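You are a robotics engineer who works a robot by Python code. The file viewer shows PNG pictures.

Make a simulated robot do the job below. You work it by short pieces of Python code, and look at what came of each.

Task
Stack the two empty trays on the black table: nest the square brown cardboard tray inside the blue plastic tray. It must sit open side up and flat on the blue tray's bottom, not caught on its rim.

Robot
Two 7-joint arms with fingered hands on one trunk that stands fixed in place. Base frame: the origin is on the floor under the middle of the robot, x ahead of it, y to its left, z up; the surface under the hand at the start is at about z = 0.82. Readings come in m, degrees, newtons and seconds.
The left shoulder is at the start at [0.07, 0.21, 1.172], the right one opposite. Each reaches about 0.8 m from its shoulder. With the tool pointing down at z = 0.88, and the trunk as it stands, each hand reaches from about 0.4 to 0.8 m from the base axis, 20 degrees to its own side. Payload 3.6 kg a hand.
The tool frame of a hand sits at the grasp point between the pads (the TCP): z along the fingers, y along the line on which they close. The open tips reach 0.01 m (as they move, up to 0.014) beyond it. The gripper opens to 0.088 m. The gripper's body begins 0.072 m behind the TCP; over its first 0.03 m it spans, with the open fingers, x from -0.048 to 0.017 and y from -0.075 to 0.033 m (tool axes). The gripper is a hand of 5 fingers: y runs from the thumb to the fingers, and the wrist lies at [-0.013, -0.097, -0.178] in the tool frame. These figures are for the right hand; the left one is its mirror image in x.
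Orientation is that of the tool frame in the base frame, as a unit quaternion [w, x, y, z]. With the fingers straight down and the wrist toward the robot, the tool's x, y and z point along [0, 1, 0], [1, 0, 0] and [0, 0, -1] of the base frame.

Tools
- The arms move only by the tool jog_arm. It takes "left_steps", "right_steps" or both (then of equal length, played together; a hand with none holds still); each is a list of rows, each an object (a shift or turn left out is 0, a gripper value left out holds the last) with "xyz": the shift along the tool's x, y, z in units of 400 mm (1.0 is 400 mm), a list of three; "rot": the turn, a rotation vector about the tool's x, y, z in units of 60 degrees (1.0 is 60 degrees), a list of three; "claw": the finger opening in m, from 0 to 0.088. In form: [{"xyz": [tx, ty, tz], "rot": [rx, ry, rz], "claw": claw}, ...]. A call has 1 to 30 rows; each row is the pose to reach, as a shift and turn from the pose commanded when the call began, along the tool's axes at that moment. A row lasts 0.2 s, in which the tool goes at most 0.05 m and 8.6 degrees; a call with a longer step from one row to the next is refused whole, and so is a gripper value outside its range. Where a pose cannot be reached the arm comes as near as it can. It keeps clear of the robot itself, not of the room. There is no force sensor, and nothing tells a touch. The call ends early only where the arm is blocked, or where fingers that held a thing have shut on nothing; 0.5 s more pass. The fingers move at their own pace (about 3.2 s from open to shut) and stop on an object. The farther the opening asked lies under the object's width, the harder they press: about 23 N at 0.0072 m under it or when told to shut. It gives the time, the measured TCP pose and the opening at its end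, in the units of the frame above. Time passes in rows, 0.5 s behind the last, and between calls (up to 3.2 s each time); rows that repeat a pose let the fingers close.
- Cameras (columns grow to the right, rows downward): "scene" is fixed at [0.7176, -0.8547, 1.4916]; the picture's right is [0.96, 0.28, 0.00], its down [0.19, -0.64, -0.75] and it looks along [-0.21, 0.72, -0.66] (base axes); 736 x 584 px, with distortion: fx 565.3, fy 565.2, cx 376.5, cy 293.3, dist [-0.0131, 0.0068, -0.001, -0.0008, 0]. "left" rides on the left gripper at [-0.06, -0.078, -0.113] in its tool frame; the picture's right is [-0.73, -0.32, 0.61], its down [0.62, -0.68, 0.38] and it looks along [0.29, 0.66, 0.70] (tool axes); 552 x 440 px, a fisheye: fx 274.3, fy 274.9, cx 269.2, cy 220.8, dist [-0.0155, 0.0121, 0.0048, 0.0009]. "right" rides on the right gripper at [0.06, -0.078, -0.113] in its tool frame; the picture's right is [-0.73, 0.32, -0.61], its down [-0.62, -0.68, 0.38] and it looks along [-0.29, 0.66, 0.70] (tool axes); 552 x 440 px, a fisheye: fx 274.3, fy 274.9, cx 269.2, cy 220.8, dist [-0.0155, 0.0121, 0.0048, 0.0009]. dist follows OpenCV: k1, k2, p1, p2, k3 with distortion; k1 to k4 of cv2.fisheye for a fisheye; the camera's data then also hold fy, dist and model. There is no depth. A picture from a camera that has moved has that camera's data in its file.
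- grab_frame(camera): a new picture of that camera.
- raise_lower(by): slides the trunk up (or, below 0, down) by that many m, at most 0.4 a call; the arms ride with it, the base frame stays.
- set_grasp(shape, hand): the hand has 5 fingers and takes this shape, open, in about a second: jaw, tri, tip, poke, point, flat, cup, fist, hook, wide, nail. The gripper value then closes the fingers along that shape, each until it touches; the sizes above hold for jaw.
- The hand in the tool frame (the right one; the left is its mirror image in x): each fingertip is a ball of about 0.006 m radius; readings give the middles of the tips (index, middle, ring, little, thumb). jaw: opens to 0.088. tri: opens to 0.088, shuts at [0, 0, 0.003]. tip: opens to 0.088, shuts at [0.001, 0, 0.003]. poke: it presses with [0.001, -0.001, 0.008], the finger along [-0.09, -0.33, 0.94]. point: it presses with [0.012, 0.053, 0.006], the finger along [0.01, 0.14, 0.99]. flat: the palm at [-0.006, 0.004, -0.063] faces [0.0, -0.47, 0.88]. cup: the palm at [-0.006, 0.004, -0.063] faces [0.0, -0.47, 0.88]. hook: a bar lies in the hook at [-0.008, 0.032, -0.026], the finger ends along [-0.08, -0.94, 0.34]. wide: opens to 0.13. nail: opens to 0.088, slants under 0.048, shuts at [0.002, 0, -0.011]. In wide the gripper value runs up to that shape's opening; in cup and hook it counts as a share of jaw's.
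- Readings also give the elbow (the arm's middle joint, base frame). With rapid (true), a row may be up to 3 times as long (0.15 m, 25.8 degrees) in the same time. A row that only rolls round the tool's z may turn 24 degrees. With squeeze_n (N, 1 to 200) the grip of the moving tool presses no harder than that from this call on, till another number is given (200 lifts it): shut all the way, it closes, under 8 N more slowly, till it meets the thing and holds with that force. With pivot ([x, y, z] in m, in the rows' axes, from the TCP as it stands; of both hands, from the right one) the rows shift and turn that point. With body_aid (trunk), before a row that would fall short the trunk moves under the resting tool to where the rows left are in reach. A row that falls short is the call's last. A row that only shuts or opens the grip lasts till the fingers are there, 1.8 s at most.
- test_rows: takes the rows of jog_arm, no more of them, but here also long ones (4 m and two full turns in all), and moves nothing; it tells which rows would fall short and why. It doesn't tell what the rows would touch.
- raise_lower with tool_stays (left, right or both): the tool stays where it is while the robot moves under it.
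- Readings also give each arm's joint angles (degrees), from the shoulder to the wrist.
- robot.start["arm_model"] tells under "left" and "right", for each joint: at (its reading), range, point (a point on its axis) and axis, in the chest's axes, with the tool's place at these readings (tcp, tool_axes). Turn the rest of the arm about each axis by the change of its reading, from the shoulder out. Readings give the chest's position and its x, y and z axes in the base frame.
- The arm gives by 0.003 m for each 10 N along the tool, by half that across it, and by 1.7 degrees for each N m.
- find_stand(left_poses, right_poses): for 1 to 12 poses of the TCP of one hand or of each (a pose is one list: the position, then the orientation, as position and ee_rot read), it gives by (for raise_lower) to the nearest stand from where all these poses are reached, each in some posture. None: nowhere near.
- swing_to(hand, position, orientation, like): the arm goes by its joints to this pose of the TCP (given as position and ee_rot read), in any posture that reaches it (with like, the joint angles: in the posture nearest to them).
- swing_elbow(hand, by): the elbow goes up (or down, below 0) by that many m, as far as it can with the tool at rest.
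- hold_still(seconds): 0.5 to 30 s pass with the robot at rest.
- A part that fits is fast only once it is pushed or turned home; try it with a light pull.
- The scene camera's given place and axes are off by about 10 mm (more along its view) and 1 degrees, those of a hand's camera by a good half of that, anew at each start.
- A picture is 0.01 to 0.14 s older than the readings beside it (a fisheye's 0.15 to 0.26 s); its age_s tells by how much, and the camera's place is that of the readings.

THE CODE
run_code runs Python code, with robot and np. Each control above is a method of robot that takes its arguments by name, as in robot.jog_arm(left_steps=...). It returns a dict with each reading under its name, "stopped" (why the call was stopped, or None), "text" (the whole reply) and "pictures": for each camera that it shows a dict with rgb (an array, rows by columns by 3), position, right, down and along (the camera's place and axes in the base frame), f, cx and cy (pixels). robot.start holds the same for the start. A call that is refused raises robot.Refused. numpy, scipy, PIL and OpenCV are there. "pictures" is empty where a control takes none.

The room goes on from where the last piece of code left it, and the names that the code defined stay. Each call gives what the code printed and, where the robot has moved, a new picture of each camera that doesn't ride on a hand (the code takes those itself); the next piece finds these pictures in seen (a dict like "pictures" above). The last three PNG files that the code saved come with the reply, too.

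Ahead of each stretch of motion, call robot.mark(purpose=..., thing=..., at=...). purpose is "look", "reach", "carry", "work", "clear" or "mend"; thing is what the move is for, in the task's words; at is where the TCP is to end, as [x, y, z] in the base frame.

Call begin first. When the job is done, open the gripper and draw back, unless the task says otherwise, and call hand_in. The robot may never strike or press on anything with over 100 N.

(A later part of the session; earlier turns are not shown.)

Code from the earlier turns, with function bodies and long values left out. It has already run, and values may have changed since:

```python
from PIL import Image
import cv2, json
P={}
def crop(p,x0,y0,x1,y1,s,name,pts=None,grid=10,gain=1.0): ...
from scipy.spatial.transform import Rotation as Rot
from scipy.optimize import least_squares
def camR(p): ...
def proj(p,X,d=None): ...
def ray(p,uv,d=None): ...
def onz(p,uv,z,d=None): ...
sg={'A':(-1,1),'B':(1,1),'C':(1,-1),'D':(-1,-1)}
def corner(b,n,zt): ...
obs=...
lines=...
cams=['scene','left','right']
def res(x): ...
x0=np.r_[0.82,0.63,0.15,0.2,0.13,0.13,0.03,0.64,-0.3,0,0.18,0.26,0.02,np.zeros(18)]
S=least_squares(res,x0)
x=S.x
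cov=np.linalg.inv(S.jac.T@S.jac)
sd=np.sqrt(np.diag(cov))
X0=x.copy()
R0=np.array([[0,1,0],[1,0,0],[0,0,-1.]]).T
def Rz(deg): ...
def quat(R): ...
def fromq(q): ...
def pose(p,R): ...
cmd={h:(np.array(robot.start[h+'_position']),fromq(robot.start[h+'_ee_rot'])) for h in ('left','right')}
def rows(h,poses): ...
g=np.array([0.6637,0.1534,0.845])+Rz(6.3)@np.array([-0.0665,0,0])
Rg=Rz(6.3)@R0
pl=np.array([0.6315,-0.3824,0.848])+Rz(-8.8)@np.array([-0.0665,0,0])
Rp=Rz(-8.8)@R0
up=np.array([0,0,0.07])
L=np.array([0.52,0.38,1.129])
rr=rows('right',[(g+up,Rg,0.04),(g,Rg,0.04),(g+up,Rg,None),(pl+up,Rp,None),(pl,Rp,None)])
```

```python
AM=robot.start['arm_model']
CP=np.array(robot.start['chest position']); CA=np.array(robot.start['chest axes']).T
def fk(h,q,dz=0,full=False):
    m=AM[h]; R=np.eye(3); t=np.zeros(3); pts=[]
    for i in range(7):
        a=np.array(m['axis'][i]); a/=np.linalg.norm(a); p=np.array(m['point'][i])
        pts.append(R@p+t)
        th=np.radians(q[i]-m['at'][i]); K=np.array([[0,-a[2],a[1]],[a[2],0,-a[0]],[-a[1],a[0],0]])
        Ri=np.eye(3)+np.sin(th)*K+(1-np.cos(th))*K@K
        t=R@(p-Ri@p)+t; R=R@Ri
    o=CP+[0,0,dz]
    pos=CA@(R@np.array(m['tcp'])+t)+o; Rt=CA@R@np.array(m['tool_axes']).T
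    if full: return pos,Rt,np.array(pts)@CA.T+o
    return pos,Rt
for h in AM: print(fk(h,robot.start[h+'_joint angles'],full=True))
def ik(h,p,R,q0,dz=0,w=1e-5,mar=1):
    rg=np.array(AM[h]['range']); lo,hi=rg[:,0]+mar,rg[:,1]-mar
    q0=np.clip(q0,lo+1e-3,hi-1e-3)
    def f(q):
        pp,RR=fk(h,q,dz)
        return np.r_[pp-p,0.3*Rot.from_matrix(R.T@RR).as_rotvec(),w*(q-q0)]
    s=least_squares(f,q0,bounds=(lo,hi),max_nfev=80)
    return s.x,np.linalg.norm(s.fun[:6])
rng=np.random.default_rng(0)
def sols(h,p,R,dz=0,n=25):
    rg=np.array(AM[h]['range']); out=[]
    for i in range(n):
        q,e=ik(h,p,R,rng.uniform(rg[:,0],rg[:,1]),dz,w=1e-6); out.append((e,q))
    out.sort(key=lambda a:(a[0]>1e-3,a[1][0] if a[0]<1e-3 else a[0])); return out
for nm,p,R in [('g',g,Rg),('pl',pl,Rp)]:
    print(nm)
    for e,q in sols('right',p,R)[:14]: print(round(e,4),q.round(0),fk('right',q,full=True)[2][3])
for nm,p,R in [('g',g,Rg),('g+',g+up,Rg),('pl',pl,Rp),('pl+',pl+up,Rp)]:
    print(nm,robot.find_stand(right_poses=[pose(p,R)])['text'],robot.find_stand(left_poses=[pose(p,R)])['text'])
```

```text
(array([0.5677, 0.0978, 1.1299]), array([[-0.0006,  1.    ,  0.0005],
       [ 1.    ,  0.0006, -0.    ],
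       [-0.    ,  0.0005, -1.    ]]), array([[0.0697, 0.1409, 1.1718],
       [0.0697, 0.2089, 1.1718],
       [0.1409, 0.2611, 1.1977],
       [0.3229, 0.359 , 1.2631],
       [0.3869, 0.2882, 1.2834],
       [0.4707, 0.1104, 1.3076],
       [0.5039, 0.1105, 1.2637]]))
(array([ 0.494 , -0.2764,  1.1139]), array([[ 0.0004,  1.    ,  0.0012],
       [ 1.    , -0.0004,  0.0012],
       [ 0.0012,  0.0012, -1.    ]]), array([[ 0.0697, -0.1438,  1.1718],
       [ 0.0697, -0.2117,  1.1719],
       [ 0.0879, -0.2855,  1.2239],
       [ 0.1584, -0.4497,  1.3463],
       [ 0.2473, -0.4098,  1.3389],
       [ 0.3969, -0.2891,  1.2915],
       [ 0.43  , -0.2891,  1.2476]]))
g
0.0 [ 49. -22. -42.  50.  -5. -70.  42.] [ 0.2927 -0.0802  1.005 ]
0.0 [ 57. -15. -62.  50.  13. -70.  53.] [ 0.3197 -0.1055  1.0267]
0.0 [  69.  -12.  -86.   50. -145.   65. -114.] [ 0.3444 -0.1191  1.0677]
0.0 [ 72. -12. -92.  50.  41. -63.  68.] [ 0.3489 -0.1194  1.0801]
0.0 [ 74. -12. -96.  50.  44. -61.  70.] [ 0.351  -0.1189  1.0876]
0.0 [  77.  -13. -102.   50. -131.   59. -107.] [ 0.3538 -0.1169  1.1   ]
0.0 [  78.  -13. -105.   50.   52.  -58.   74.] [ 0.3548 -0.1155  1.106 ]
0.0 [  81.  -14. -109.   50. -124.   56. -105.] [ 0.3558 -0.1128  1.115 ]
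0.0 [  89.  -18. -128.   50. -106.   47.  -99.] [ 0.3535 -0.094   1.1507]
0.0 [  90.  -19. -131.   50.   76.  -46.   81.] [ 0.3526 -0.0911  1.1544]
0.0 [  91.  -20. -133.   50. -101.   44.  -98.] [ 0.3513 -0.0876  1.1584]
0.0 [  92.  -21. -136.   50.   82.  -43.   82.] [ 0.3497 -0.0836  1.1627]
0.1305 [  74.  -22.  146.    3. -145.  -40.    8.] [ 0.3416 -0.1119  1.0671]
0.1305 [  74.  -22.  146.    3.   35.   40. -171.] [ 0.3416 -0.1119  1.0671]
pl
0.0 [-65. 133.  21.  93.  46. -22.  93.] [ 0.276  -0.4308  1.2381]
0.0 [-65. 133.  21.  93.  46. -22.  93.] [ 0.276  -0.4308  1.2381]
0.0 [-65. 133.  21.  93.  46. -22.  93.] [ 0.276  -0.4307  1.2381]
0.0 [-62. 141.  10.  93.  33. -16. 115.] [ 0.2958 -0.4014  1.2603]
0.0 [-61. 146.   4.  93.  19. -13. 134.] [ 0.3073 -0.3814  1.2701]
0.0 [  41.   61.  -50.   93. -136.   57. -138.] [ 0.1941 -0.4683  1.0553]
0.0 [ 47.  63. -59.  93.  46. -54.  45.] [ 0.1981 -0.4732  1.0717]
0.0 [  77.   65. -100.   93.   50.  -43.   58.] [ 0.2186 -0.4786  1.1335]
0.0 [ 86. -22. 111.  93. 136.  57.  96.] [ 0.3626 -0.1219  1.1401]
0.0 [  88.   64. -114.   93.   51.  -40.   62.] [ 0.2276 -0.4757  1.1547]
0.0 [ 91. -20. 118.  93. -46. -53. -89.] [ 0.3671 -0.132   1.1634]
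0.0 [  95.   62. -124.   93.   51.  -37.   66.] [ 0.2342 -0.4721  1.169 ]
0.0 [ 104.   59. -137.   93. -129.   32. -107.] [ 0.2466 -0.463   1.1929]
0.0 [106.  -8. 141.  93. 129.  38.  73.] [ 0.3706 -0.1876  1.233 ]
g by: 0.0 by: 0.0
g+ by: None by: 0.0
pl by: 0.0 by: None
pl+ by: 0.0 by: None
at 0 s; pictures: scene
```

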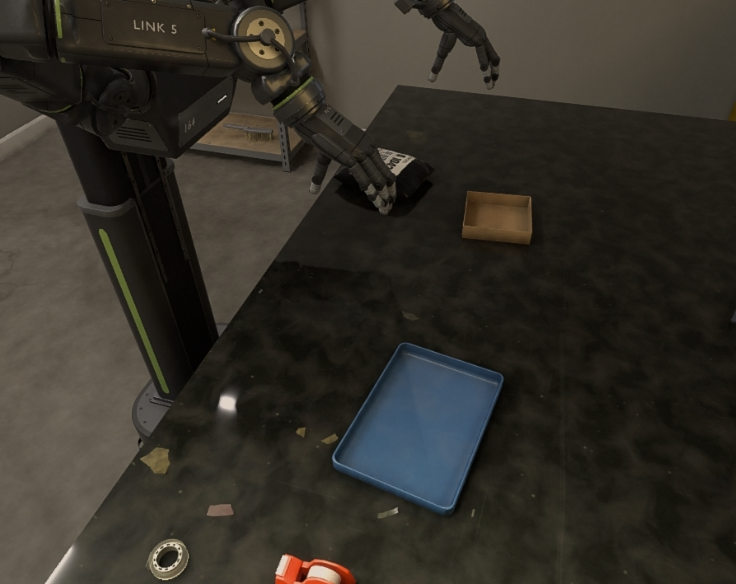

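```python
q0=np.array(robot.start['right_joint angles'])
hov=g+[0,0,0.085]
for seed in [(60,-14,-62,55,13,-70,53),(80,-12,-96,55,44,-61,70),(90,-14,-115,55,60,-56,75),(98,-19,-131,55,76,-46,81)]:
    q1,e=ik('right',hov,Rg,np.array(seed,float))
    print('q1',q1.round(0),round(e,4))
    a=fk('right',q0)[0]; u=(hov-a)/np.linalg.norm(hov-a)
    for s in np.linspace(0,1,9):
        p,R,pts=fk('right',q0+(q1-q0)*s,full=True); dv=(p-a)-u*np.clip((p-a)@u,0,np.linalg.norm(hov-a))
        print('  ',round(s,2),p.round(3),'dev',round(np.linalg.norm(dv),3),'z',R[:,2].round(2),'elb',pts[3].round(2),'wr',pts[5].round(2))
for L in [(0.52,0.36,1.129),(0.50,0.38,1.129),(0.55,0.36,1.129)]:
    print(robot.test_rows(left_steps=rows('left',[(np.array(L),cmd['left'][1],None)]))['text'])
```

```text
q1 [ 66. -13. -63.  58.  23. -80.  54.] 0.0
   0.0 [ 0.494 -0.276  1.114] dev 0.0 z [ 0.  0. -1.] elb [ 0.16 -0.45  1.35] wr [ 0.4  -0.29  1.29]
   0.12 [ 0.508 -0.4    1.111] dev 0.124 z [ 0.12  0.11 -0.99] elb [ 0.11 -0.5   1.28] wr [ 0.39 -0.4   1.28]
   0.25 [ 0.506 -0.476  1.048] dev 0.211 z [ 0.17  0.23 -0.96] elb [ 0.1  -0.52  1.18] wr [ 0.39 -0.48  1.21]
   0.38 [ 0.518 -0.479  0.953] dev 0.26 z [ 0.14  0.36 -0.92] elb [ 0.12 -0.51  1.09] wr [ 0.41 -0.5   1.12]
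   0.5 [ 0.55  -0.406  0.865] dev 0.286 z [ 0.05  0.46 -0.88] elb [ 0.16 -0.46  1.02] wr [ 0.46 -0.45  1.04]
   0.62 [ 0.589 -0.279  0.817] dev 0.281 z [-0.08  0.5  -0.86] elb [ 0.23 -0.4   0.98] wr [ 0.51 -0.34  1.  ]
   0.75 [ 0.616 -0.127  0.818] dev 0.22 z [-0.18  0.42 -0.89] elb [ 0.29 -0.31  0.98] wr [ 0.56 -0.19  1.  ]
   0.88 [0.619 0.02  0.861] dev 0.121 z [-0.18  0.23 -0.96] elb [ 0.33 -0.21  1.01] wr [ 0.55 -0.03  1.05]
   1.0 [0.598 0.146 0.93 ] dev 0.0 z [ 0.  0. -1.] elb [ 0.34 -0.12  1.06] wr [0.5  0.12 1.11]
q1 [ 83.  -9. -92.  58.  51. -69.  69.] 0.0
   0.0 [ 0.494 -0.276  1.114] dev 0.0 z [ 0.  0. -1.] elb [ 0.16 -0.45  1.35] wr [ 0.4  -0.29  1.29]
   0.12 [ 0.502 -0.397  1.103] dev 0.121 z [ 0.1   0.18 -0.98] elb [ 0.11 -0.5   1.28] wr [ 0.39 -0.41  1.27]
   0.25 [ 0.502 -0.457  1.034] dev 0.197 z [ 0.15  0.37 -0.92] elb [ 0.1  -0.52  1.19] wr [ 0.39 -0.48  1.2 ]
   0.38 [ 0.52  -0.434  0.941] dev 0.235 z [ 0.12  0.54 -0.83] elb [ 0.12 -0.51  1.1 ] wr [ 0.41 -0.48  1.11]
   0.5 [ 0.556 -0.337  0.868] dev 0.255 z [ 0.01  0.66 -0.75] elb [ 0.18 -0.47  1.04] wr [ 0.47 -0.42  1.03]
   0.62 [ 0.588 -0.198  0.838] dev 0.228 z [-0.15  0.66 -0.73] elb [ 0.25 -0.4   1.01] wr [ 0.53 -0.29  1.01]
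   0.75 [ 0.602 -0.056  0.846] dev 0.162 z [-0.27  0.53 -0.8 ] elb [ 0.32 -0.32  1.03] wr [ 0.56 -0.15  1.02]
   0.88 [0.6   0.061 0.878] dev 0.083 z [-0.24  0.29 -0.93] elb [ 0.36 -0.23  1.07] wr [ 0.55 -0.    1.06]
   1.0 [0.598 0.146 0.93 ] dev 0.0 z [ 0.  0. -1.] elb [ 0.37 -0.13  1.13] wr [0.5  0.12 1.11]
q1 [  93.  -11. -110.   58.   67.  -60.   75.] 0.0
   0.0 [ 0.494 -0.276  1.114] dev 0.0 z [ 0.  0. -1.] elb [ 0.16 -0.45  1.35] wr [ 0.4  -0.29  1.29]
   0.12 [ 0.499 -0.395  1.098] dev 0.12 z [ 0.1   0.23 -0.97] elb [ 0.11 -0.5   1.28] wr [ 0.39 -0.41  1.27]
   0.25 [ 0.501 -0.442  1.024] dev 0.189 z [ 0.15  0.46 -0.88] elb [ 0.1  -0.52  1.18] wr [ 0.39 -0.48  1.19]
   0.38 [ 0.524 -0.4    0.933] dev 0.221 z [ 0.11  0.65 -0.75] elb [ 0.13 -0.5   1.1 ] wr [ 0.42 -0.47  1.09]
   0.5 [ 0.559 -0.285  0.87 ] dev 0.231 z [-0.02  0.76 -0.65] elb [ 0.19 -0.46  1.04] wr [ 0.48 -0.39  1.02]
   0.62 [ 0.583 -0.138  0.85 ] dev 0.191 z [-0.2   0.75 -0.63] elb [ 0.27 -0.39  1.03] wr [ 0.53 -0.26  1.01]
   0.75 [ 0.585 -0.005  0.858] dev 0.127 z [-0.33  0.59 -0.74] elb [ 0.34 -0.31  1.05] wr [ 0.55 -0.11  1.03]
   0.88 [0.583 0.089 0.882] dev 0.067 z [-0.28  0.32 -0.91] elb [ 0.37 -0.22  1.11] wr [0.54 0.02 1.07]
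   1.0 [0.598 0.146 0.93 ] dev 0.0 z [ 0. -0. -1.] elb [ 0.37 -0.13  1.18] wr [0.5  0.12 1.11]
q1 [ 102.  -16. -126.   58.   83.  -50.   79.] 0.0
   0.0 [ 0.494 -0.276  1.114] dev 0.0 z [ 0.  0. -1.] elb [ 0.16 -0.45  1.35] wr [ 0.4  -0.29  1.29]
   0.12 [ 0.497 -0.392  1.092] dev 0.118 z [ 0.09  0.28 -0.96] elb [ 0.11 -0.5   1.27] wr [ 0.39 -0.42  1.26]
   0.25 [ 0.501 -0.426  1.013] dev 0.181 z [ 0.14  0.55 -0.82] elb [ 0.1  -0.52  1.18] wr [ 0.39 -0.48  1.17]
   0.38 [ 0.527 -0.362  0.925] dev 0.21 z [ 0.1   0.75 -0.65] elb [ 0.14 -0.5   1.09] wr [ 0.43 -0.46  1.07]
   0.5 [ 0.559 -0.228  0.872] dev 0.205 z [-0.06  0.85 -0.52] elb [ 0.21 -0.45  1.04] wr [ 0.49 -0.36  1.01]
   0.62 [ 0.569 -0.074  0.859] dev 0.153 z [-0.27  0.81 -0.52] elb [ 0.29 -0.38  1.04] wr [ 0.53 -0.22  1.  ]
   0.75 [0.559 0.048 0.864] dev 0.102 z [-0.4   0.63 -0.66] elb [ 0.35 -0.29  1.08] wr [ 0.54 -0.07  1.03]
   0.88 [0.561 0.116 0.879] dev 0.068 z [-0.33  0.33 -0.88] elb [ 0.38 -0.2   1.15] wr [0.53 0.04 1.06]
   1.0 [0.598 0.146 0.93 ] dev 0.0 z [ 0.  0. -1.] elb [ 0.36 -0.11  1.22] wr [0.5  0.12 1.11]
every row is in reach
left fingertips at the last pose, as now bent (base frame): [[0.567, 0.356, 1.127], [0.568, 0.37, 1.126], [0.568, 0.384, 1.129], [0.566, 0.397, 1.145], [0.468, 0.361, 1.128]]
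every row is in reach
left fingertips at the last pose, as now bent (base frame): [[0.547, 0.376, 1.127], [0.548, 0.39, 1.126], [0.548, 0.404, 1.129], [0.546, 0.417, 1.145], [0.448, 0.381, 1.128]]
every row is in reach
left fingertips at the last pose, as now bent (base frame): [[0.597, 0.356, 1.127], [0.598, 0.37, 1.126], [0.598, 0.384, 1.129], [0.596, 0.397, 1.145], [0.498, 0.361, 1.128]]
at 0 s; pictures: scene
```

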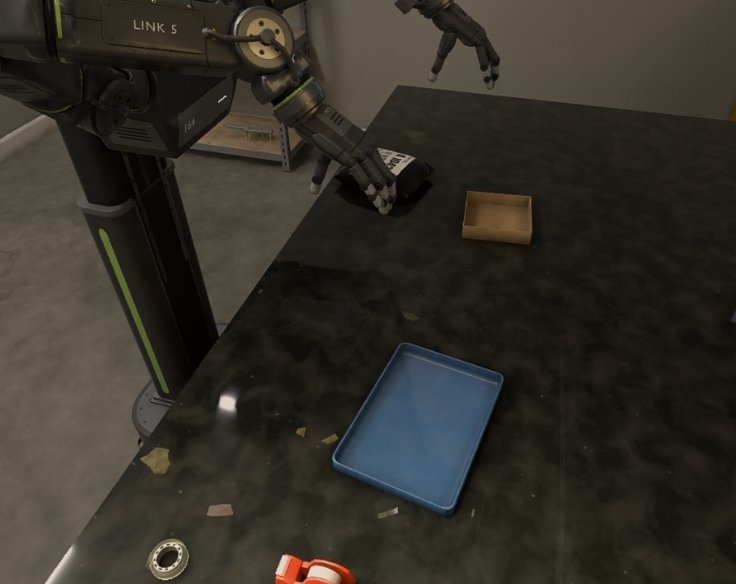

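```python
a=fk('right',q0)[0]
out=[]
for T in [(0.59,0.13,0.97),(0.585,0.11,0.98),(0.58,0.08,0.98),(0.57,0.05,0.99),(0.56,0.0,1.0),(0.55,-0.05,1.02),(0.54,-0.1,1.03),(0.58,0.08,1.02),(0.58,0.08,0.96),(0.56,0.0,0.97)]:
    T=np.array(T)
    for seed in [(80,-5,-96,65,44,-61,70),(95,-5,-115,65,60,-56,75),(105,-10,-131,65,80,-46,79),(112,-10,-143,65,95,-40,79)]:
        q1,e=ik('right',T,Rg,np.array(seed,float),mar=3)
        u=(T-a)/np.linalg.norm(T-a); dev=0; zmin=9; tilt=0
        for s in np.linspace(0,1,21):
            p,R=fk('right',q0+(q1-q0)*s); dv=(p-a)-u*np.clip((p-a)@u,0,np.linalg.norm(T-a))
            dev=max(dev,np.linalg.norm(dv)); zmin=min(zmin,p[2]); tilt=max(tilt,np.degrees(np.arccos(min(1,-R[2,2]))))
        print(T,q1.round(0),round(e,4),'dev',round(dev,3),'zmin',round(zmin,3),'sink',round(T[2]-zmin,3),'tilt',round(tilt))
```

```text
[0.59 0.13 0.97] [ 87.  -4. -90.  67.  53. -74.  70.] 0.0 dev 0.222 zmin 0.883 sink 0.087 tilt 42
[0.59 0.13 0.97] [  99.   -6. -108.   67.   69.  -63.   77.] 0.0 dev 0.199 zmin 0.9 sink 0.07 tilt 51
[0.59 0.13 0.97] [ 109.  -12. -125.   67.   86.  -51.   80.] 0.0 dev 0.179 zmin 0.916 sink 0.054 tilt 61
[0.59 0.13 0.97] [ 116.  -17. -136.   67.   98.  -43.   79.] 0.0 dev 0.168 zmin 0.923 sink 0.047 tilt 67
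[0.585 0.11  0.98 ] [ 88.   0. -90.  73.  54. -76.  71.] 0.0 dev 0.206 zmin 0.902 sink 0.078 tilt 41
[0.585 0.11  0.98 ] [ 101.   -2. -108.   73.   69.  -64.   78.] 0.0 dev 0.182 zmin 0.921 sink 0.059 tilt 50
[0.585 0.11  0.98 ] [ 113.   -8. -126.   73.   85.  -50.   82.] 0.0 dev 0.161 zmin 0.938 sink 0.042 tilt 60
[0.585 0.11  0.98 ] [ 119.  -14. -136.   73.   97.  -41.   82.] 0.0 dev 0.149 zmin 0.941 sink 0.039 tilt 66
[0.58 0.08 0.98] [ 88.   6. -91.  80.  54. -76.  73.] 0.0 dev 0.192 zmin 0.915 sink 0.065 tilt 39
[0.58 0.08 0.98] [ 102.    4. -109.   80.   68.  -63.   80.] 0.0 dev 0.168 zmin 0.935 sink 0.045 tilt 48
[0.58 0.08 0.98] [ 115.   -3. -127.   80.   82.  -49.   85.] 0.0 dev 0.147 zmin 0.954 sink 0.026 tilt 58
[0.58 0.08 0.98] [ 122.  -10. -138.   80.   93.  -39.   85.] 0.0 dev 0.134 zmin 0.948 sink 0.032 tilt 65
[0.57 0.05 0.99] [ 90.  12. -90.  88.  54. -78.  74.] 0.0 dev 0.173 zmin 0.935 sink 0.055 tilt 36
[0.57 0.05 0.99] [ 105.   10. -110.   88.   68.  -64.   82.] 0.0 dev 0.151 zmin 0.955 sink 0.035 tilt 46
[0.57 0.05 0.99] [ 118.    2. -128.   88.   81.  -48.   87.] 0.0 dev 0.132 zmin 0.971 sink 0.019 tilt 56
[0.57 0.05 0.99] [ 126.   -5. -139.   88.   91.  -37.   88.] 0.0 dev 0.12 zmin 0.963 sink 0.027 tilt 64
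[0.56 0.   1.  ] [ 91.  22. -90.  98.  56. -78.  73.] 0.0 dev 0.157 zmin 0.957 sink 0.043 tilt 33
[0.56 0.   1.  ] [ 108.   19. -111.   98.   67.  -63.   82.] 0.0 dev 0.139 zmin 0.975 sink 0.025 tilt 42
[0.56 0.   1.  ] [ 122.   10. -130.   98.   78.  -47.   88.] 0.0 dev 0.122 zmin 0.984 sink 0.016 tilt 53
[0.56 0.   1.  ] [ 130.    2. -141.   98.   86.  -35.   91.] 0.0 dev 0.111 zmin 0.975 sink 0.025 tilt 61
[ 0.55 -0.05  1.02] [ 93.  31. -89. 105.  59. -78.  71.] 0.0 dev 0.145 zmin 0.982 sink 0.038 tilt 30
[ 0.55 -0.05  1.02] [ 111.   28. -112.  105.   68.  -63.   79.] 0.0 dev 0.131 zmin 0.997 sink 0.023 tilt 39
[ 0.55 -0.05  1.02] [ 127.   19. -132.  105.   77.  -46.   85.] 0.0 dev 0.115 zmin 1.004 sink 0.016 tilt 50
[ 0.55 -0.05  1.02] [ 135.   10. -144.  105.   84.  -34.   88.] 0.0 dev 0.104 zmin 0.994 sink 0.026 tilt 57
[ 0.54 -0.1   1.03] [ 94.  40. -88. 111.  61. -77.  67.] 0.0 dev 0.14 zmin 0.999 sink 0.031 tilt 26
[ 0.54 -0.1   1.03] [ 114.   37. -113.  111.   69.  -62.   75.] 0.0 dev 0.128 zmin 1.009 sink 0.021 tilt 35
[ 0.54 -0.1   1.03] [ 131.   27. -135.  111.   77.  -45.   82.] 0.0 dev 0.113 zmin 1.013 sink 0.017 tilt 46
[ 0.54 -0.1   1.03] [ 137.   21. -144.  111.   80.  -36.   84.] 0.0 dev 0.106 zmin 1.007 sink 0.023 tilt 51
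[0.58 0.08 1.02] [ 93.   6. -89.  80.  58. -78.  71.] 0.0 dev 0.172 zmin 0.945 sink 0.075 tilt 40
[0.58 0.08 1.02] [ 106.    4. -107.   80.   72.  -66.   77.] 0.0 dev 0.154 zmin 0.963 sink 0.057 tilt 48
[0.58 0.08 1.02] [ 118.   -2. -124.   80.   87.  -52.   80.] 0.0 dev 0.136 zmin 0.98 sink 0.04 tilt 58
[0.58 0.08 1.02] [ 125.   -7. -135.   80.   98.  -42.   80.] 0.0 dev 0.125 zmin 0.988 sink 0.032 tilt 65
[0.58 0.08 0.96] [ 87.   6. -92.  80.  52. -75.  74.] 0.0 dev 0.201 zmin 0.9 sink 0.06 tilt 38
[0.58 0.08 0.96] [ 101.    3. -111.   80.   66.  -62.   82.] 0.0 dev 0.177 zmin 0.92 sink 0.04 tilt 48
[0.58 0.08 0.96] [ 113.   -4. -129.   80.   80.  -48.   87.] 0.0 dev 0.155 zmin 0.935 sink 0.025 tilt 58
[0.58 0.08 0.96] [ 120.  -11. -140.   80.   91.  -37.   88.] 0.0 dev 0.142 zmin 0.928 sink 0.032 tilt 66
[0.56 0.   0.97] [ 88.  22. -92.  97.  53. -76.  75.] 0.0 dev 0.168 zmin 0.935 sink 0.035 tilt 32
[0.56 0.   0.97] [ 105.   18. -113.   97.   63.  -61.   84.] 0.0 dev 0.147 zmin 0.953 sink 0.017 tilt 42
[0.56 0.   0.97] [ 119.   10. -131.   97.   73.  -46.   92.] 0.0 dev 0.129 zmin 0.955 sink 0.015 tilt 53
[0.56 0.   0.97] [ 126.    2. -142.   97.   79.  -35.   97.] 0.0 dev 0.119 zmin 0.947 sink 0.023 tilt 60
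at 0 s; pictures: none, as the robot has not moved
```

```python
from scipy.spatial.transform import Slerp
def ease(n): 
    t=np.arange(1,n+1)/n; return 0.5-0.5*np.cos(np.pi*t)
def line(h,p1,R1,n,claw=None):
    p0,Ra=cmd[h]; sl=Slerp([0,1],Rot.from_matrix([Ra,R1]))
    return [(p0+(np.array(p1)-p0)*s,sl(min(s,1)).as_matrix(),claw) for s in ease(n)]
def go(h,poses,**kw):
    r=robot.jog_arm(**{h+'_steps':rows(h,poses)},**kw)
    print(r['text'])
    if r['stopped'] is None: cmd[h]=(np.array(poses[-1][0]),poses[-1][1])
    else: cmd[h]=(np.array(r[h+'_position']),fromq(r[h+'_ee_rot']))
    return r
L=[0.53,0.36,1.129]
robot.mark(purpose='clear',thing='left hand out of the way over the brown cardboard tray',at=L)
r=go('left',line('left',L,cmd['left'][1],9))
if r['stopped'] is None:
    T=[0.57,0.05,0.99]
    robot.mark(purpose='reach',thing='square brown cardboard tray',at=T)
    try:
        r=robot.swing_to(hand='right',position=T,orientation=quat(Rg),like=[105,10,-110,88,68,-64,82])
        print(r['text'])
        cmd['right']=(np.array(T),Rg)
    except robot.Refused as e: print('refused',e)
P1={c:robot.grab_frame(camera=c)['pictures'][c] for c in cams}
for c in ['left','right']:
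    im=Image.fromarray(P1[c]['rgb']); im.resize((im.width*2,im.height*2),Image.LANCZOS).save(f'{c}1.png')
```

```text
time: 3.4
left_position: [0.5288, 0.361, 1.1295]
left_ee_rot: [-0.001, 0.707, 0.707, -0.001]
left_opening: 0.0875
left_shape: jaw
left_fingertips: [[-0.0055, 0.0492, 0.0022], [0.0088, 0.0495, 0.0034], [0.0225, 0.0506, -0.0002], [0.0368, 0.0472, -0.0163], [0.0001, -0.0503, 0.0]]
left_joint angles: [125.2, 72.2, -107.2, 103.2, 84.9, -71.7, 31.9]
left_elbow: [0.1741, 0.4964, 1.234]
right_position: [0.4962, -0.2745, 1.1129]
right_ee_rot: [-0.001, 0.707, 0.707, -0.001]
right_opening: 0.0877
right_shape: jaw
right_fingertips: [[0.0059, 0.0487, 0.0022], [-0.0095, 0.0503, 0.0032], [-0.023, 0.0492, -0.0002], [-0.0361, 0.0475, -0.0159], [-0.0011, -0.0498, 0.0013]]
right_joint angles: [-19.5, 126.9, 26.0, 118.1, 92.3, -49.7, 52.9]
right_elbow: [0.161, -0.4478, 1.3456]
left joints allow a turn about the tool's z of: [70.0, -60.0]
trunk travel left (down, up): [-0.708, 0.232]
chest position: [0.0027, 0.0008, 1.1717]
chest axes: [[1.0, 0.0, -0.0022], [0.0, 1.0, -0.0003], [0.0022, 0.0003, 1.0]]
time: 7.6
left_position: [0.5278, 0.3614, 1.1305]
left_ee_rot: [-0.001, 0.707, 0.707, -0.001]
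left_opening: 0.0875
left_shape: jaw
left_fingertips: [[-0.0055, 0.0492, 0.0022], [0.0088, 0.0495, 0.0034], [0.0225, 0.0506, -0.0002], [0.0368, 0.0472, -0.0163], [0.0001, -0.0503, 0.0]]
left_joint angles: [125.7, 72.3, -107.6, 103.4, 85.0, -71.7, 32.0]
left_elbow: [0.17, 0.4908, 1.2331]
right_position: [0.5695, 0.0495, 0.9899]
right_ee_rot: [-0.001, 0.666, 0.746, -0.001]
right_opening: 0.0878
right_shape: jaw
right_fingertips: [[0.0059, 0.0487, 0.0022], [-0.0095, 0.0503, 0.0032], [-0.023, 0.0492, -0.0002], [-0.0361, 0.0475, -0.0159], [-0.0011, -0.0498, 0.0013]]
right_joint angles: [102.6, 11.3, -106.3, 89.5, 65.3, -66.3, 80.9]
right_elbow: [0.3699, -0.2441, 1.2302]
trunk travel left (down, up): [-0.708, 0.232]
chest position: [0.0038, 0.002, 1.1714]
chest axes: [[1.0, 0.0, -0.0029], [0.0, 1.0, -0.0014], [0.0029, 0.0014, 1.0]]
at 8 s; pictures: scene, left1.png, right1.png
```

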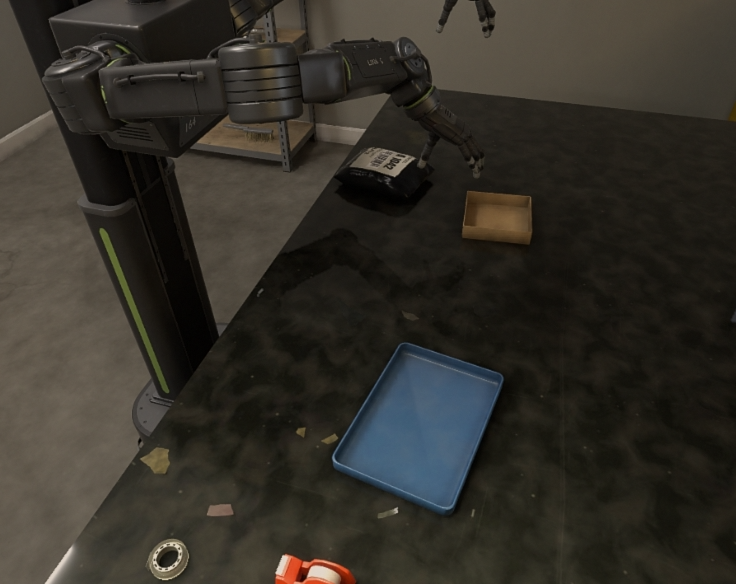

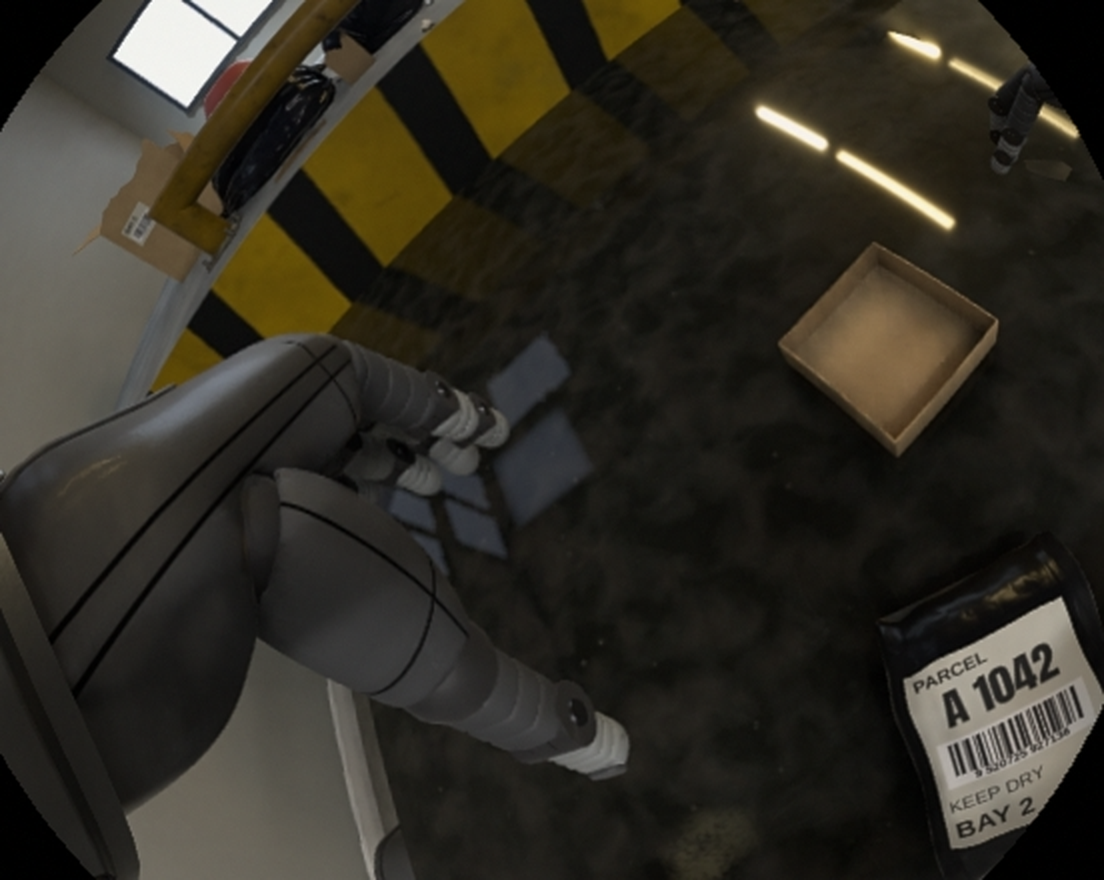

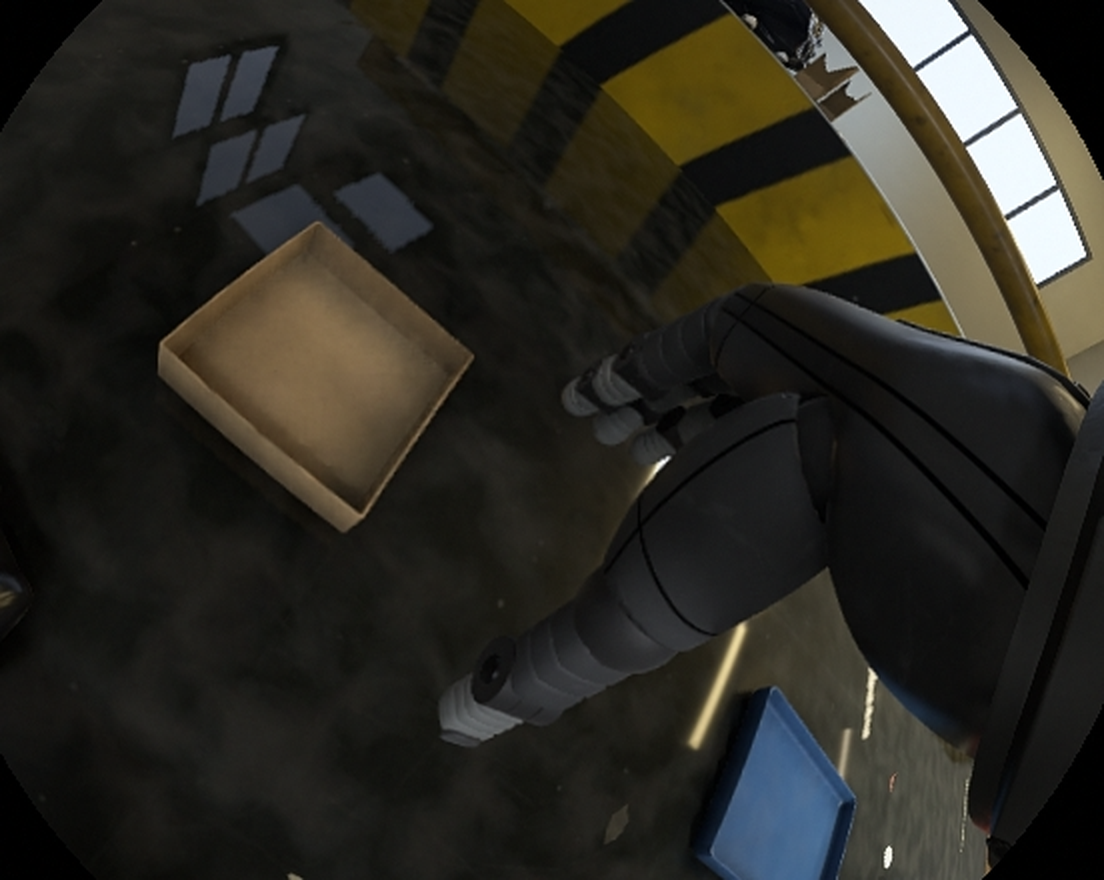

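```python
crop(P1['left'],380,112,510,236,8,'a.png',gain=1.4)
crop(P1['right'],70,102,246,274,6,'b.png',gain=1.3)
crop(P1['right'],335,335,440,440,9,'c.png',gain=1.3)
```

```text
at 8 s; pictures: a.png, b.png, c.png
```

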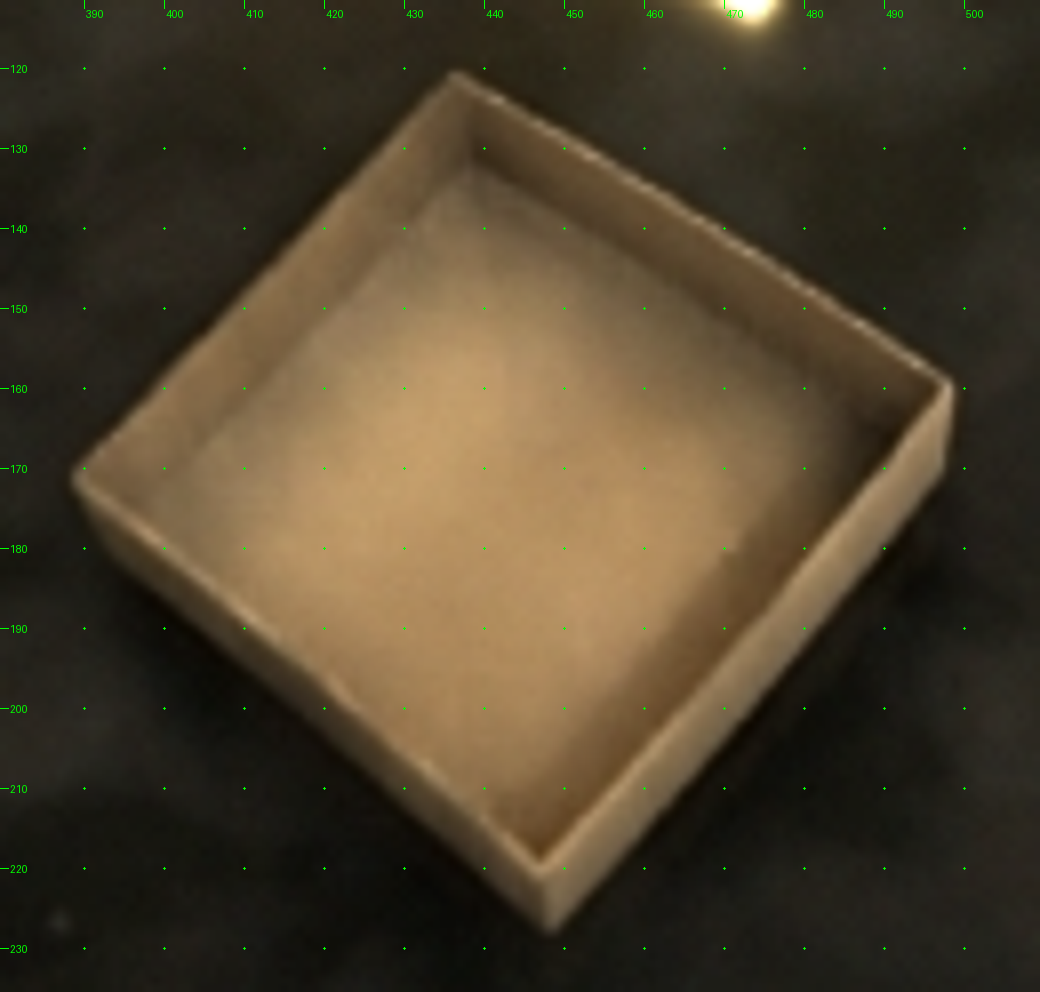

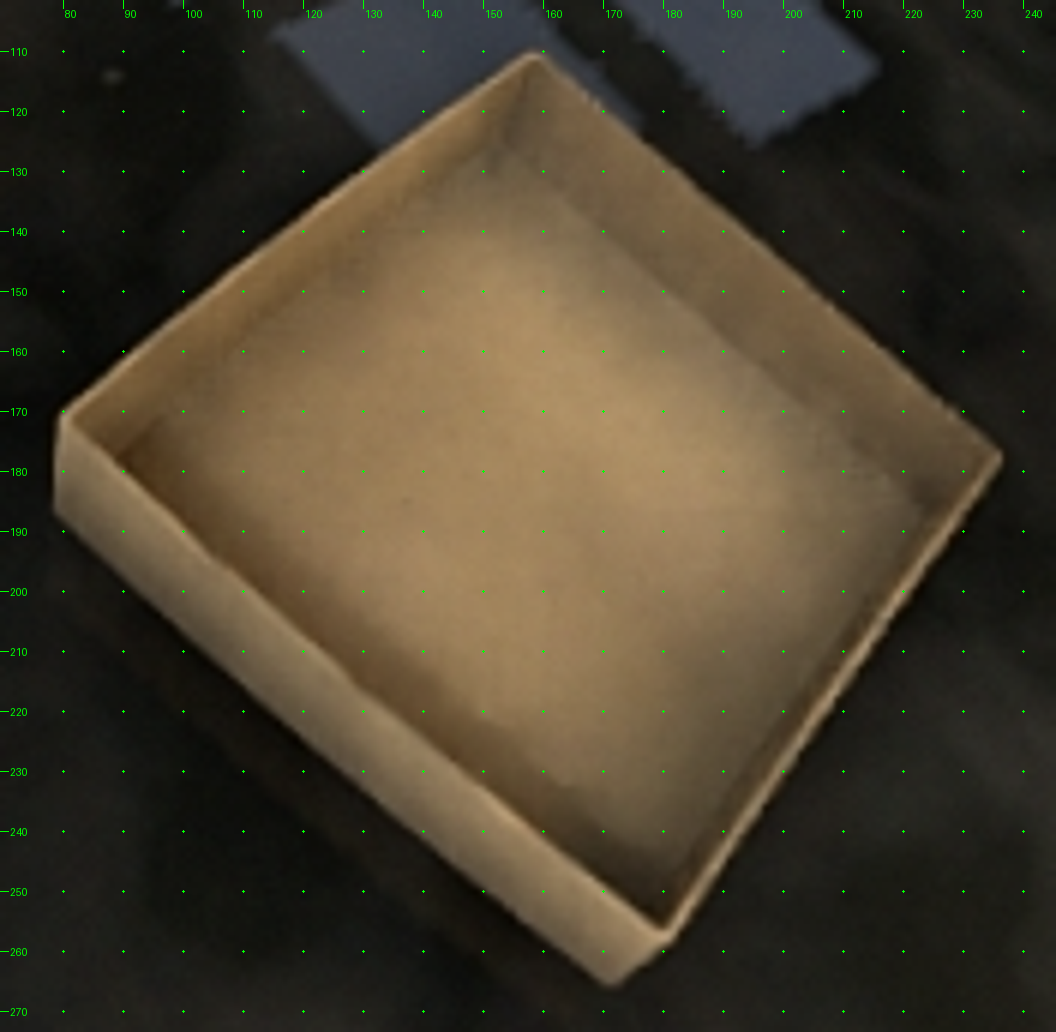

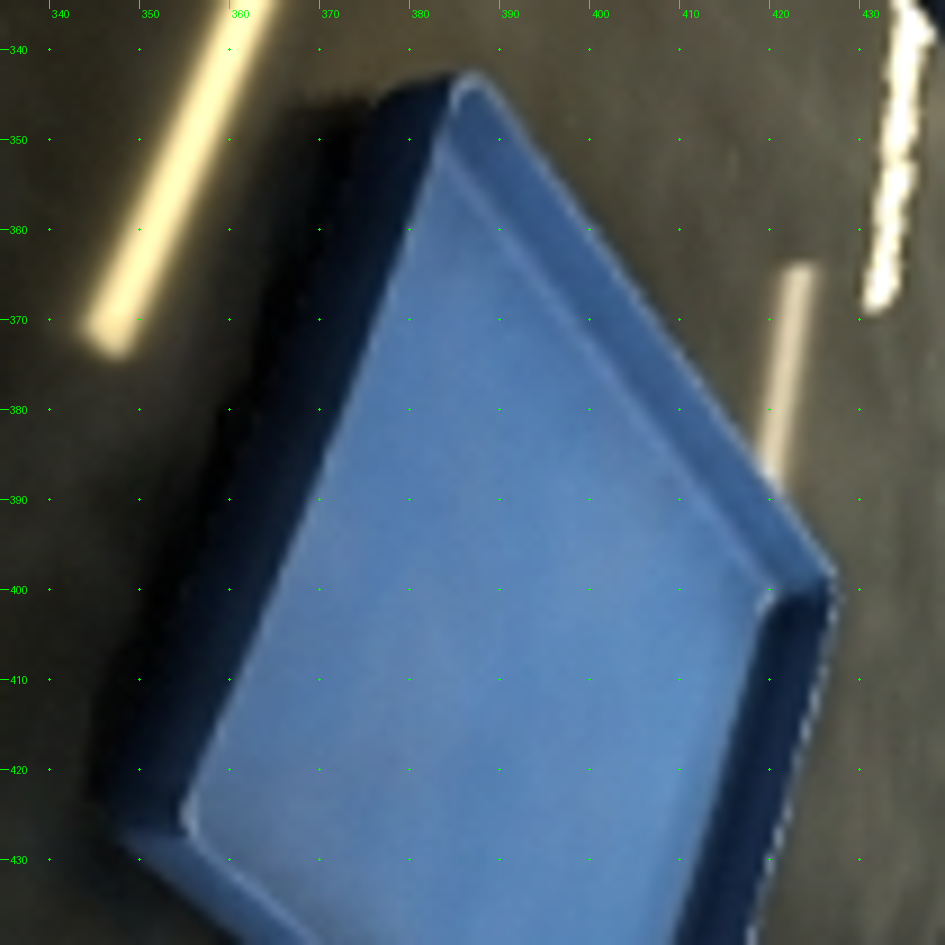

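```python
views=[(c,P[c],obs[c],lines[c]) for c in cams]
views.append(('left',P1['left'],{'C':(436.2,120.1),'D':(498.9,159.2),'Db':(497.4,170.2),'A':(447.1,221.0),'Ab':(448.3,228.6),'B':(388.1,171.2)},[]))
views.append(('right',P1['right'],{'A':(79.3,170.3),'Ab':(78.2,186.5),'B':(158.6,109.6),'C':(237.1,177.5),'D':(181.2,258.8),'Db':(171.3,266.5)},
  [('AB',(380,360)),('AB',(360.2,410)),('BC',(400,359.6)),('BC',(420,388)),('CD',(425.3,410)),('CD',(420,431)),('DA',(365,435.8))]))
def res(x):
    zt=x[0]; b=x[1:7]; bl=x[7:13]; r=[]
    for j,(c,p,ob,ln) in enumerate(views):
        i=cams.index(c); dv=x[31+6*j:37+6*j]; d=x[13+6*i:19+6*i]+dv
        for n,uv in ob.items(): r+=list((proj(p,corner(b,n,zt),d)[0]-uv)/0.5)
        for e,uv in ln:
            t,v=ray(p,uv,d); a=corner(bl,e[0],zt)-t; bb=corner(bl,e[1],zt)-t
            n=np.cross(a,bb); n/=np.linalg.norm(n); r.append(v[0]@n*p['f']/0.5)
        r+=list(dv[:3]/0.0005)+list(dv[3:]/0.001)
    for i,c in enumerate(cams):
        d=x[13+6*i:19+6*i]; s=1 if c=='scene' else 0.55
        r+=list(d[:3]/(np.array([.007,.007,.012])*s))+list(d[3:]/(np.radians(.7)*s))
    r.append((zt-0.82)/0.01)
    return np.array(r)
def fit():
    S=least_squares(res,np.r_[X0[:31],np.zeros(6*len(views))],x_scale=0.01); x=S.x
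    sd=np.sqrt(np.diag(np.linalg.inv(S.jac.T@S.jac)))
    print(x[:13]);print(sd[:13]);print(x[13:31].reshape(3,6)); print('max res',np.abs(S.fun).max(),'rms',S.fun.std())
    print(np.degrees(x[3]),np.degrees(x[9])); return x
X1=fit()
rr=rows('right',[(g+[0,0,0.045],Rg,0.04),(g,Rg,0.04),(g+up,Rg,None),(pl+up,Rp,None),(pl,Rp,None),(pl+2*up,Rp,None)])
print(robot.test_rows(right_steps=rr)['text'])
```

```text
[ 0.8236  0.6632  0.1549  0.1095  0.1353  0.1357  0.0309  0.6314 -0.3839 -0.152   0.1691  0.2391  0.0224]
[0.0035 0.0035 0.0029 0.0029 0.0006 0.0005 0.0006 0.0036 0.0031 0.0042 0.0009 0.0013 0.0013]
[[-0.0034 -0.0038 -0.0149  0.0011 -0.0157  0.0029]
 [-0.0013 -0.0004  0.004  -0.0032  0.0081 -0.003 ]
 [-0.0011  0.002   0.0041  0.0026 -0.005  -0.0017]]
max res 1.5138052924004082 rms 0.5392828631408958
6.2741287079323795 -8.708884924126437
every row is in reach
right fingertips at the last pose, as now bent (base frame): [[0.615, -0.375, 0.986], [0.614, -0.389, 0.985], [0.612, -0.403, 0.988], [0.608, -0.415, 1.004], [0.516, -0.365, 0.987]]
at 8 s; pictures: scene
```

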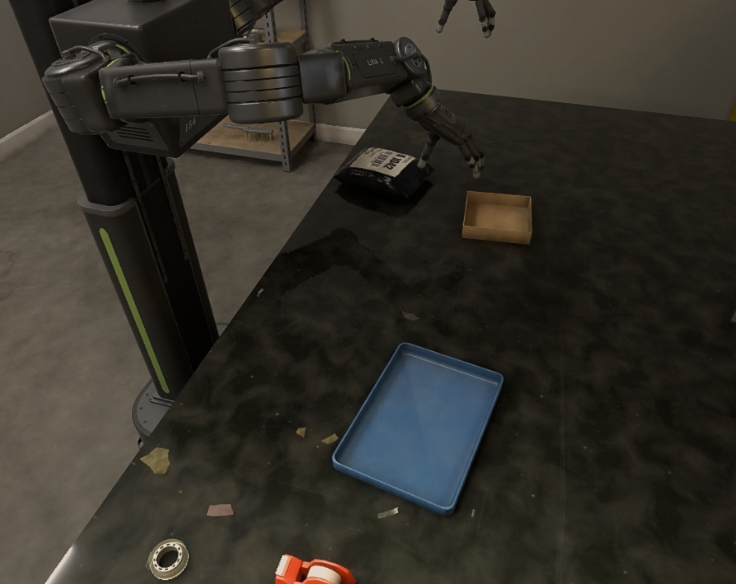

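```python
def bez(pts,s):
    pts=[np.array(p,float) for p in pts]
    while len(pts)>1: pts=[a+(b-a)*s for a,b in zip(pts[:-1],pts[1:])]
    return pts[0]
def curve(h,ctrl,R1,n,claw=None):
    p0,Ra=cmd[h]; sl=Slerp([0,1],Rot.from_matrix([Ra,R1]))
    ss=np.linspace(0,1,400); pp=np.array([bez([p0]+list(ctrl),s) for s in ss])
    al=np.r_[0,np.cumsum(np.linalg.norm(np.diff(pp,axis=0),axis=1))]; al/=al[-1]
    return [(bez([p0]+list(ctrl),np.interp(s,al,ss)),sl(min(s,1)).as_matrix(),claw) for s in ease(n)]
g=np.array([X1[1],X1[2],0.843])+Rz(6.3)@np.array([-X1[4]/2+0.001,0,0])
hov=np.array([g[0],g[1],0.882]); print(g)
robot.mark(purpose='reach',thing='square brown cardboard tray',at=g.tolist())
r=go('right',curve('right',[hov+[0,0,0.05],hov],Rg,9,0.036))
r2=robot.grab_frame(camera='right')
P2={c:robot.grab_frame(camera=c)['pictures'][c] for c in cams}
for c in ['left','right']:
    im=Image.fromarray(P2[c]['rgb']); im.resize((im.width*2,im.height*2),Image.LANCZOS).save(f'{c}2.png')
crop(P2['scene'],410,140,545,255,8,'a.png',gain=1.6)
```

```text
[0.5969 0.1476 0.843 ]
time: 10.1
left_position: [0.5278, 0.3616, 1.1306]
left_ee_rot: [-0.001, 0.707, 0.707, -0.001]
left_opening: 0.0875
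left_shape: jaw
left_fingertips: [[-0.0055, 0.0492, 0.0022], [0.0088, 0.0495, 0.0034], [0.0225, 0.0506, -0.0002], [0.0368, 0.0472, -0.0163], [0.0001, -0.0503, 0.0]]
left_joint angles: [126.3, 72.2, -108.2, 103.4, 85.2, -71.7, 32.0]
left_elbow: [0.172, 0.4922, 1.235]
right_position: [0.5967, 0.1479, 0.8809]
right_ee_rot: [-0.002, 0.666, 0.746, -0.002]
right_opening: 0.0358
right_shape: jaw
right_fingertips: [[0.0055, 0.0244, 0.0026], [-0.0087, 0.0246, 0.0027], [-0.0229, 0.0245, 0.0], [-0.0366, 0.0264, -0.0104], [-0.0006, -0.0237, 0.0017]]
right_joint angles: [77.7, -9.3, -93.7, 56.7, 45.9, -66.0, 70.6]
right_elbow: [0.3603, -0.1318, 1.1062]
right joints allow a turn about the tool's z of: [30.0, -70.0]
trunk travel left (down, up): [-0.708, 0.232]
chest position: [0.0024, 0.0027, 1.1705]
chest axes: [[1.0, 0.0, -0.0029], [0.0, 1.0, -0.002], [0.0029, 0.002, 1.0]]
at 10 s; pictures: scene, left2.png, right2.png, a.png
```

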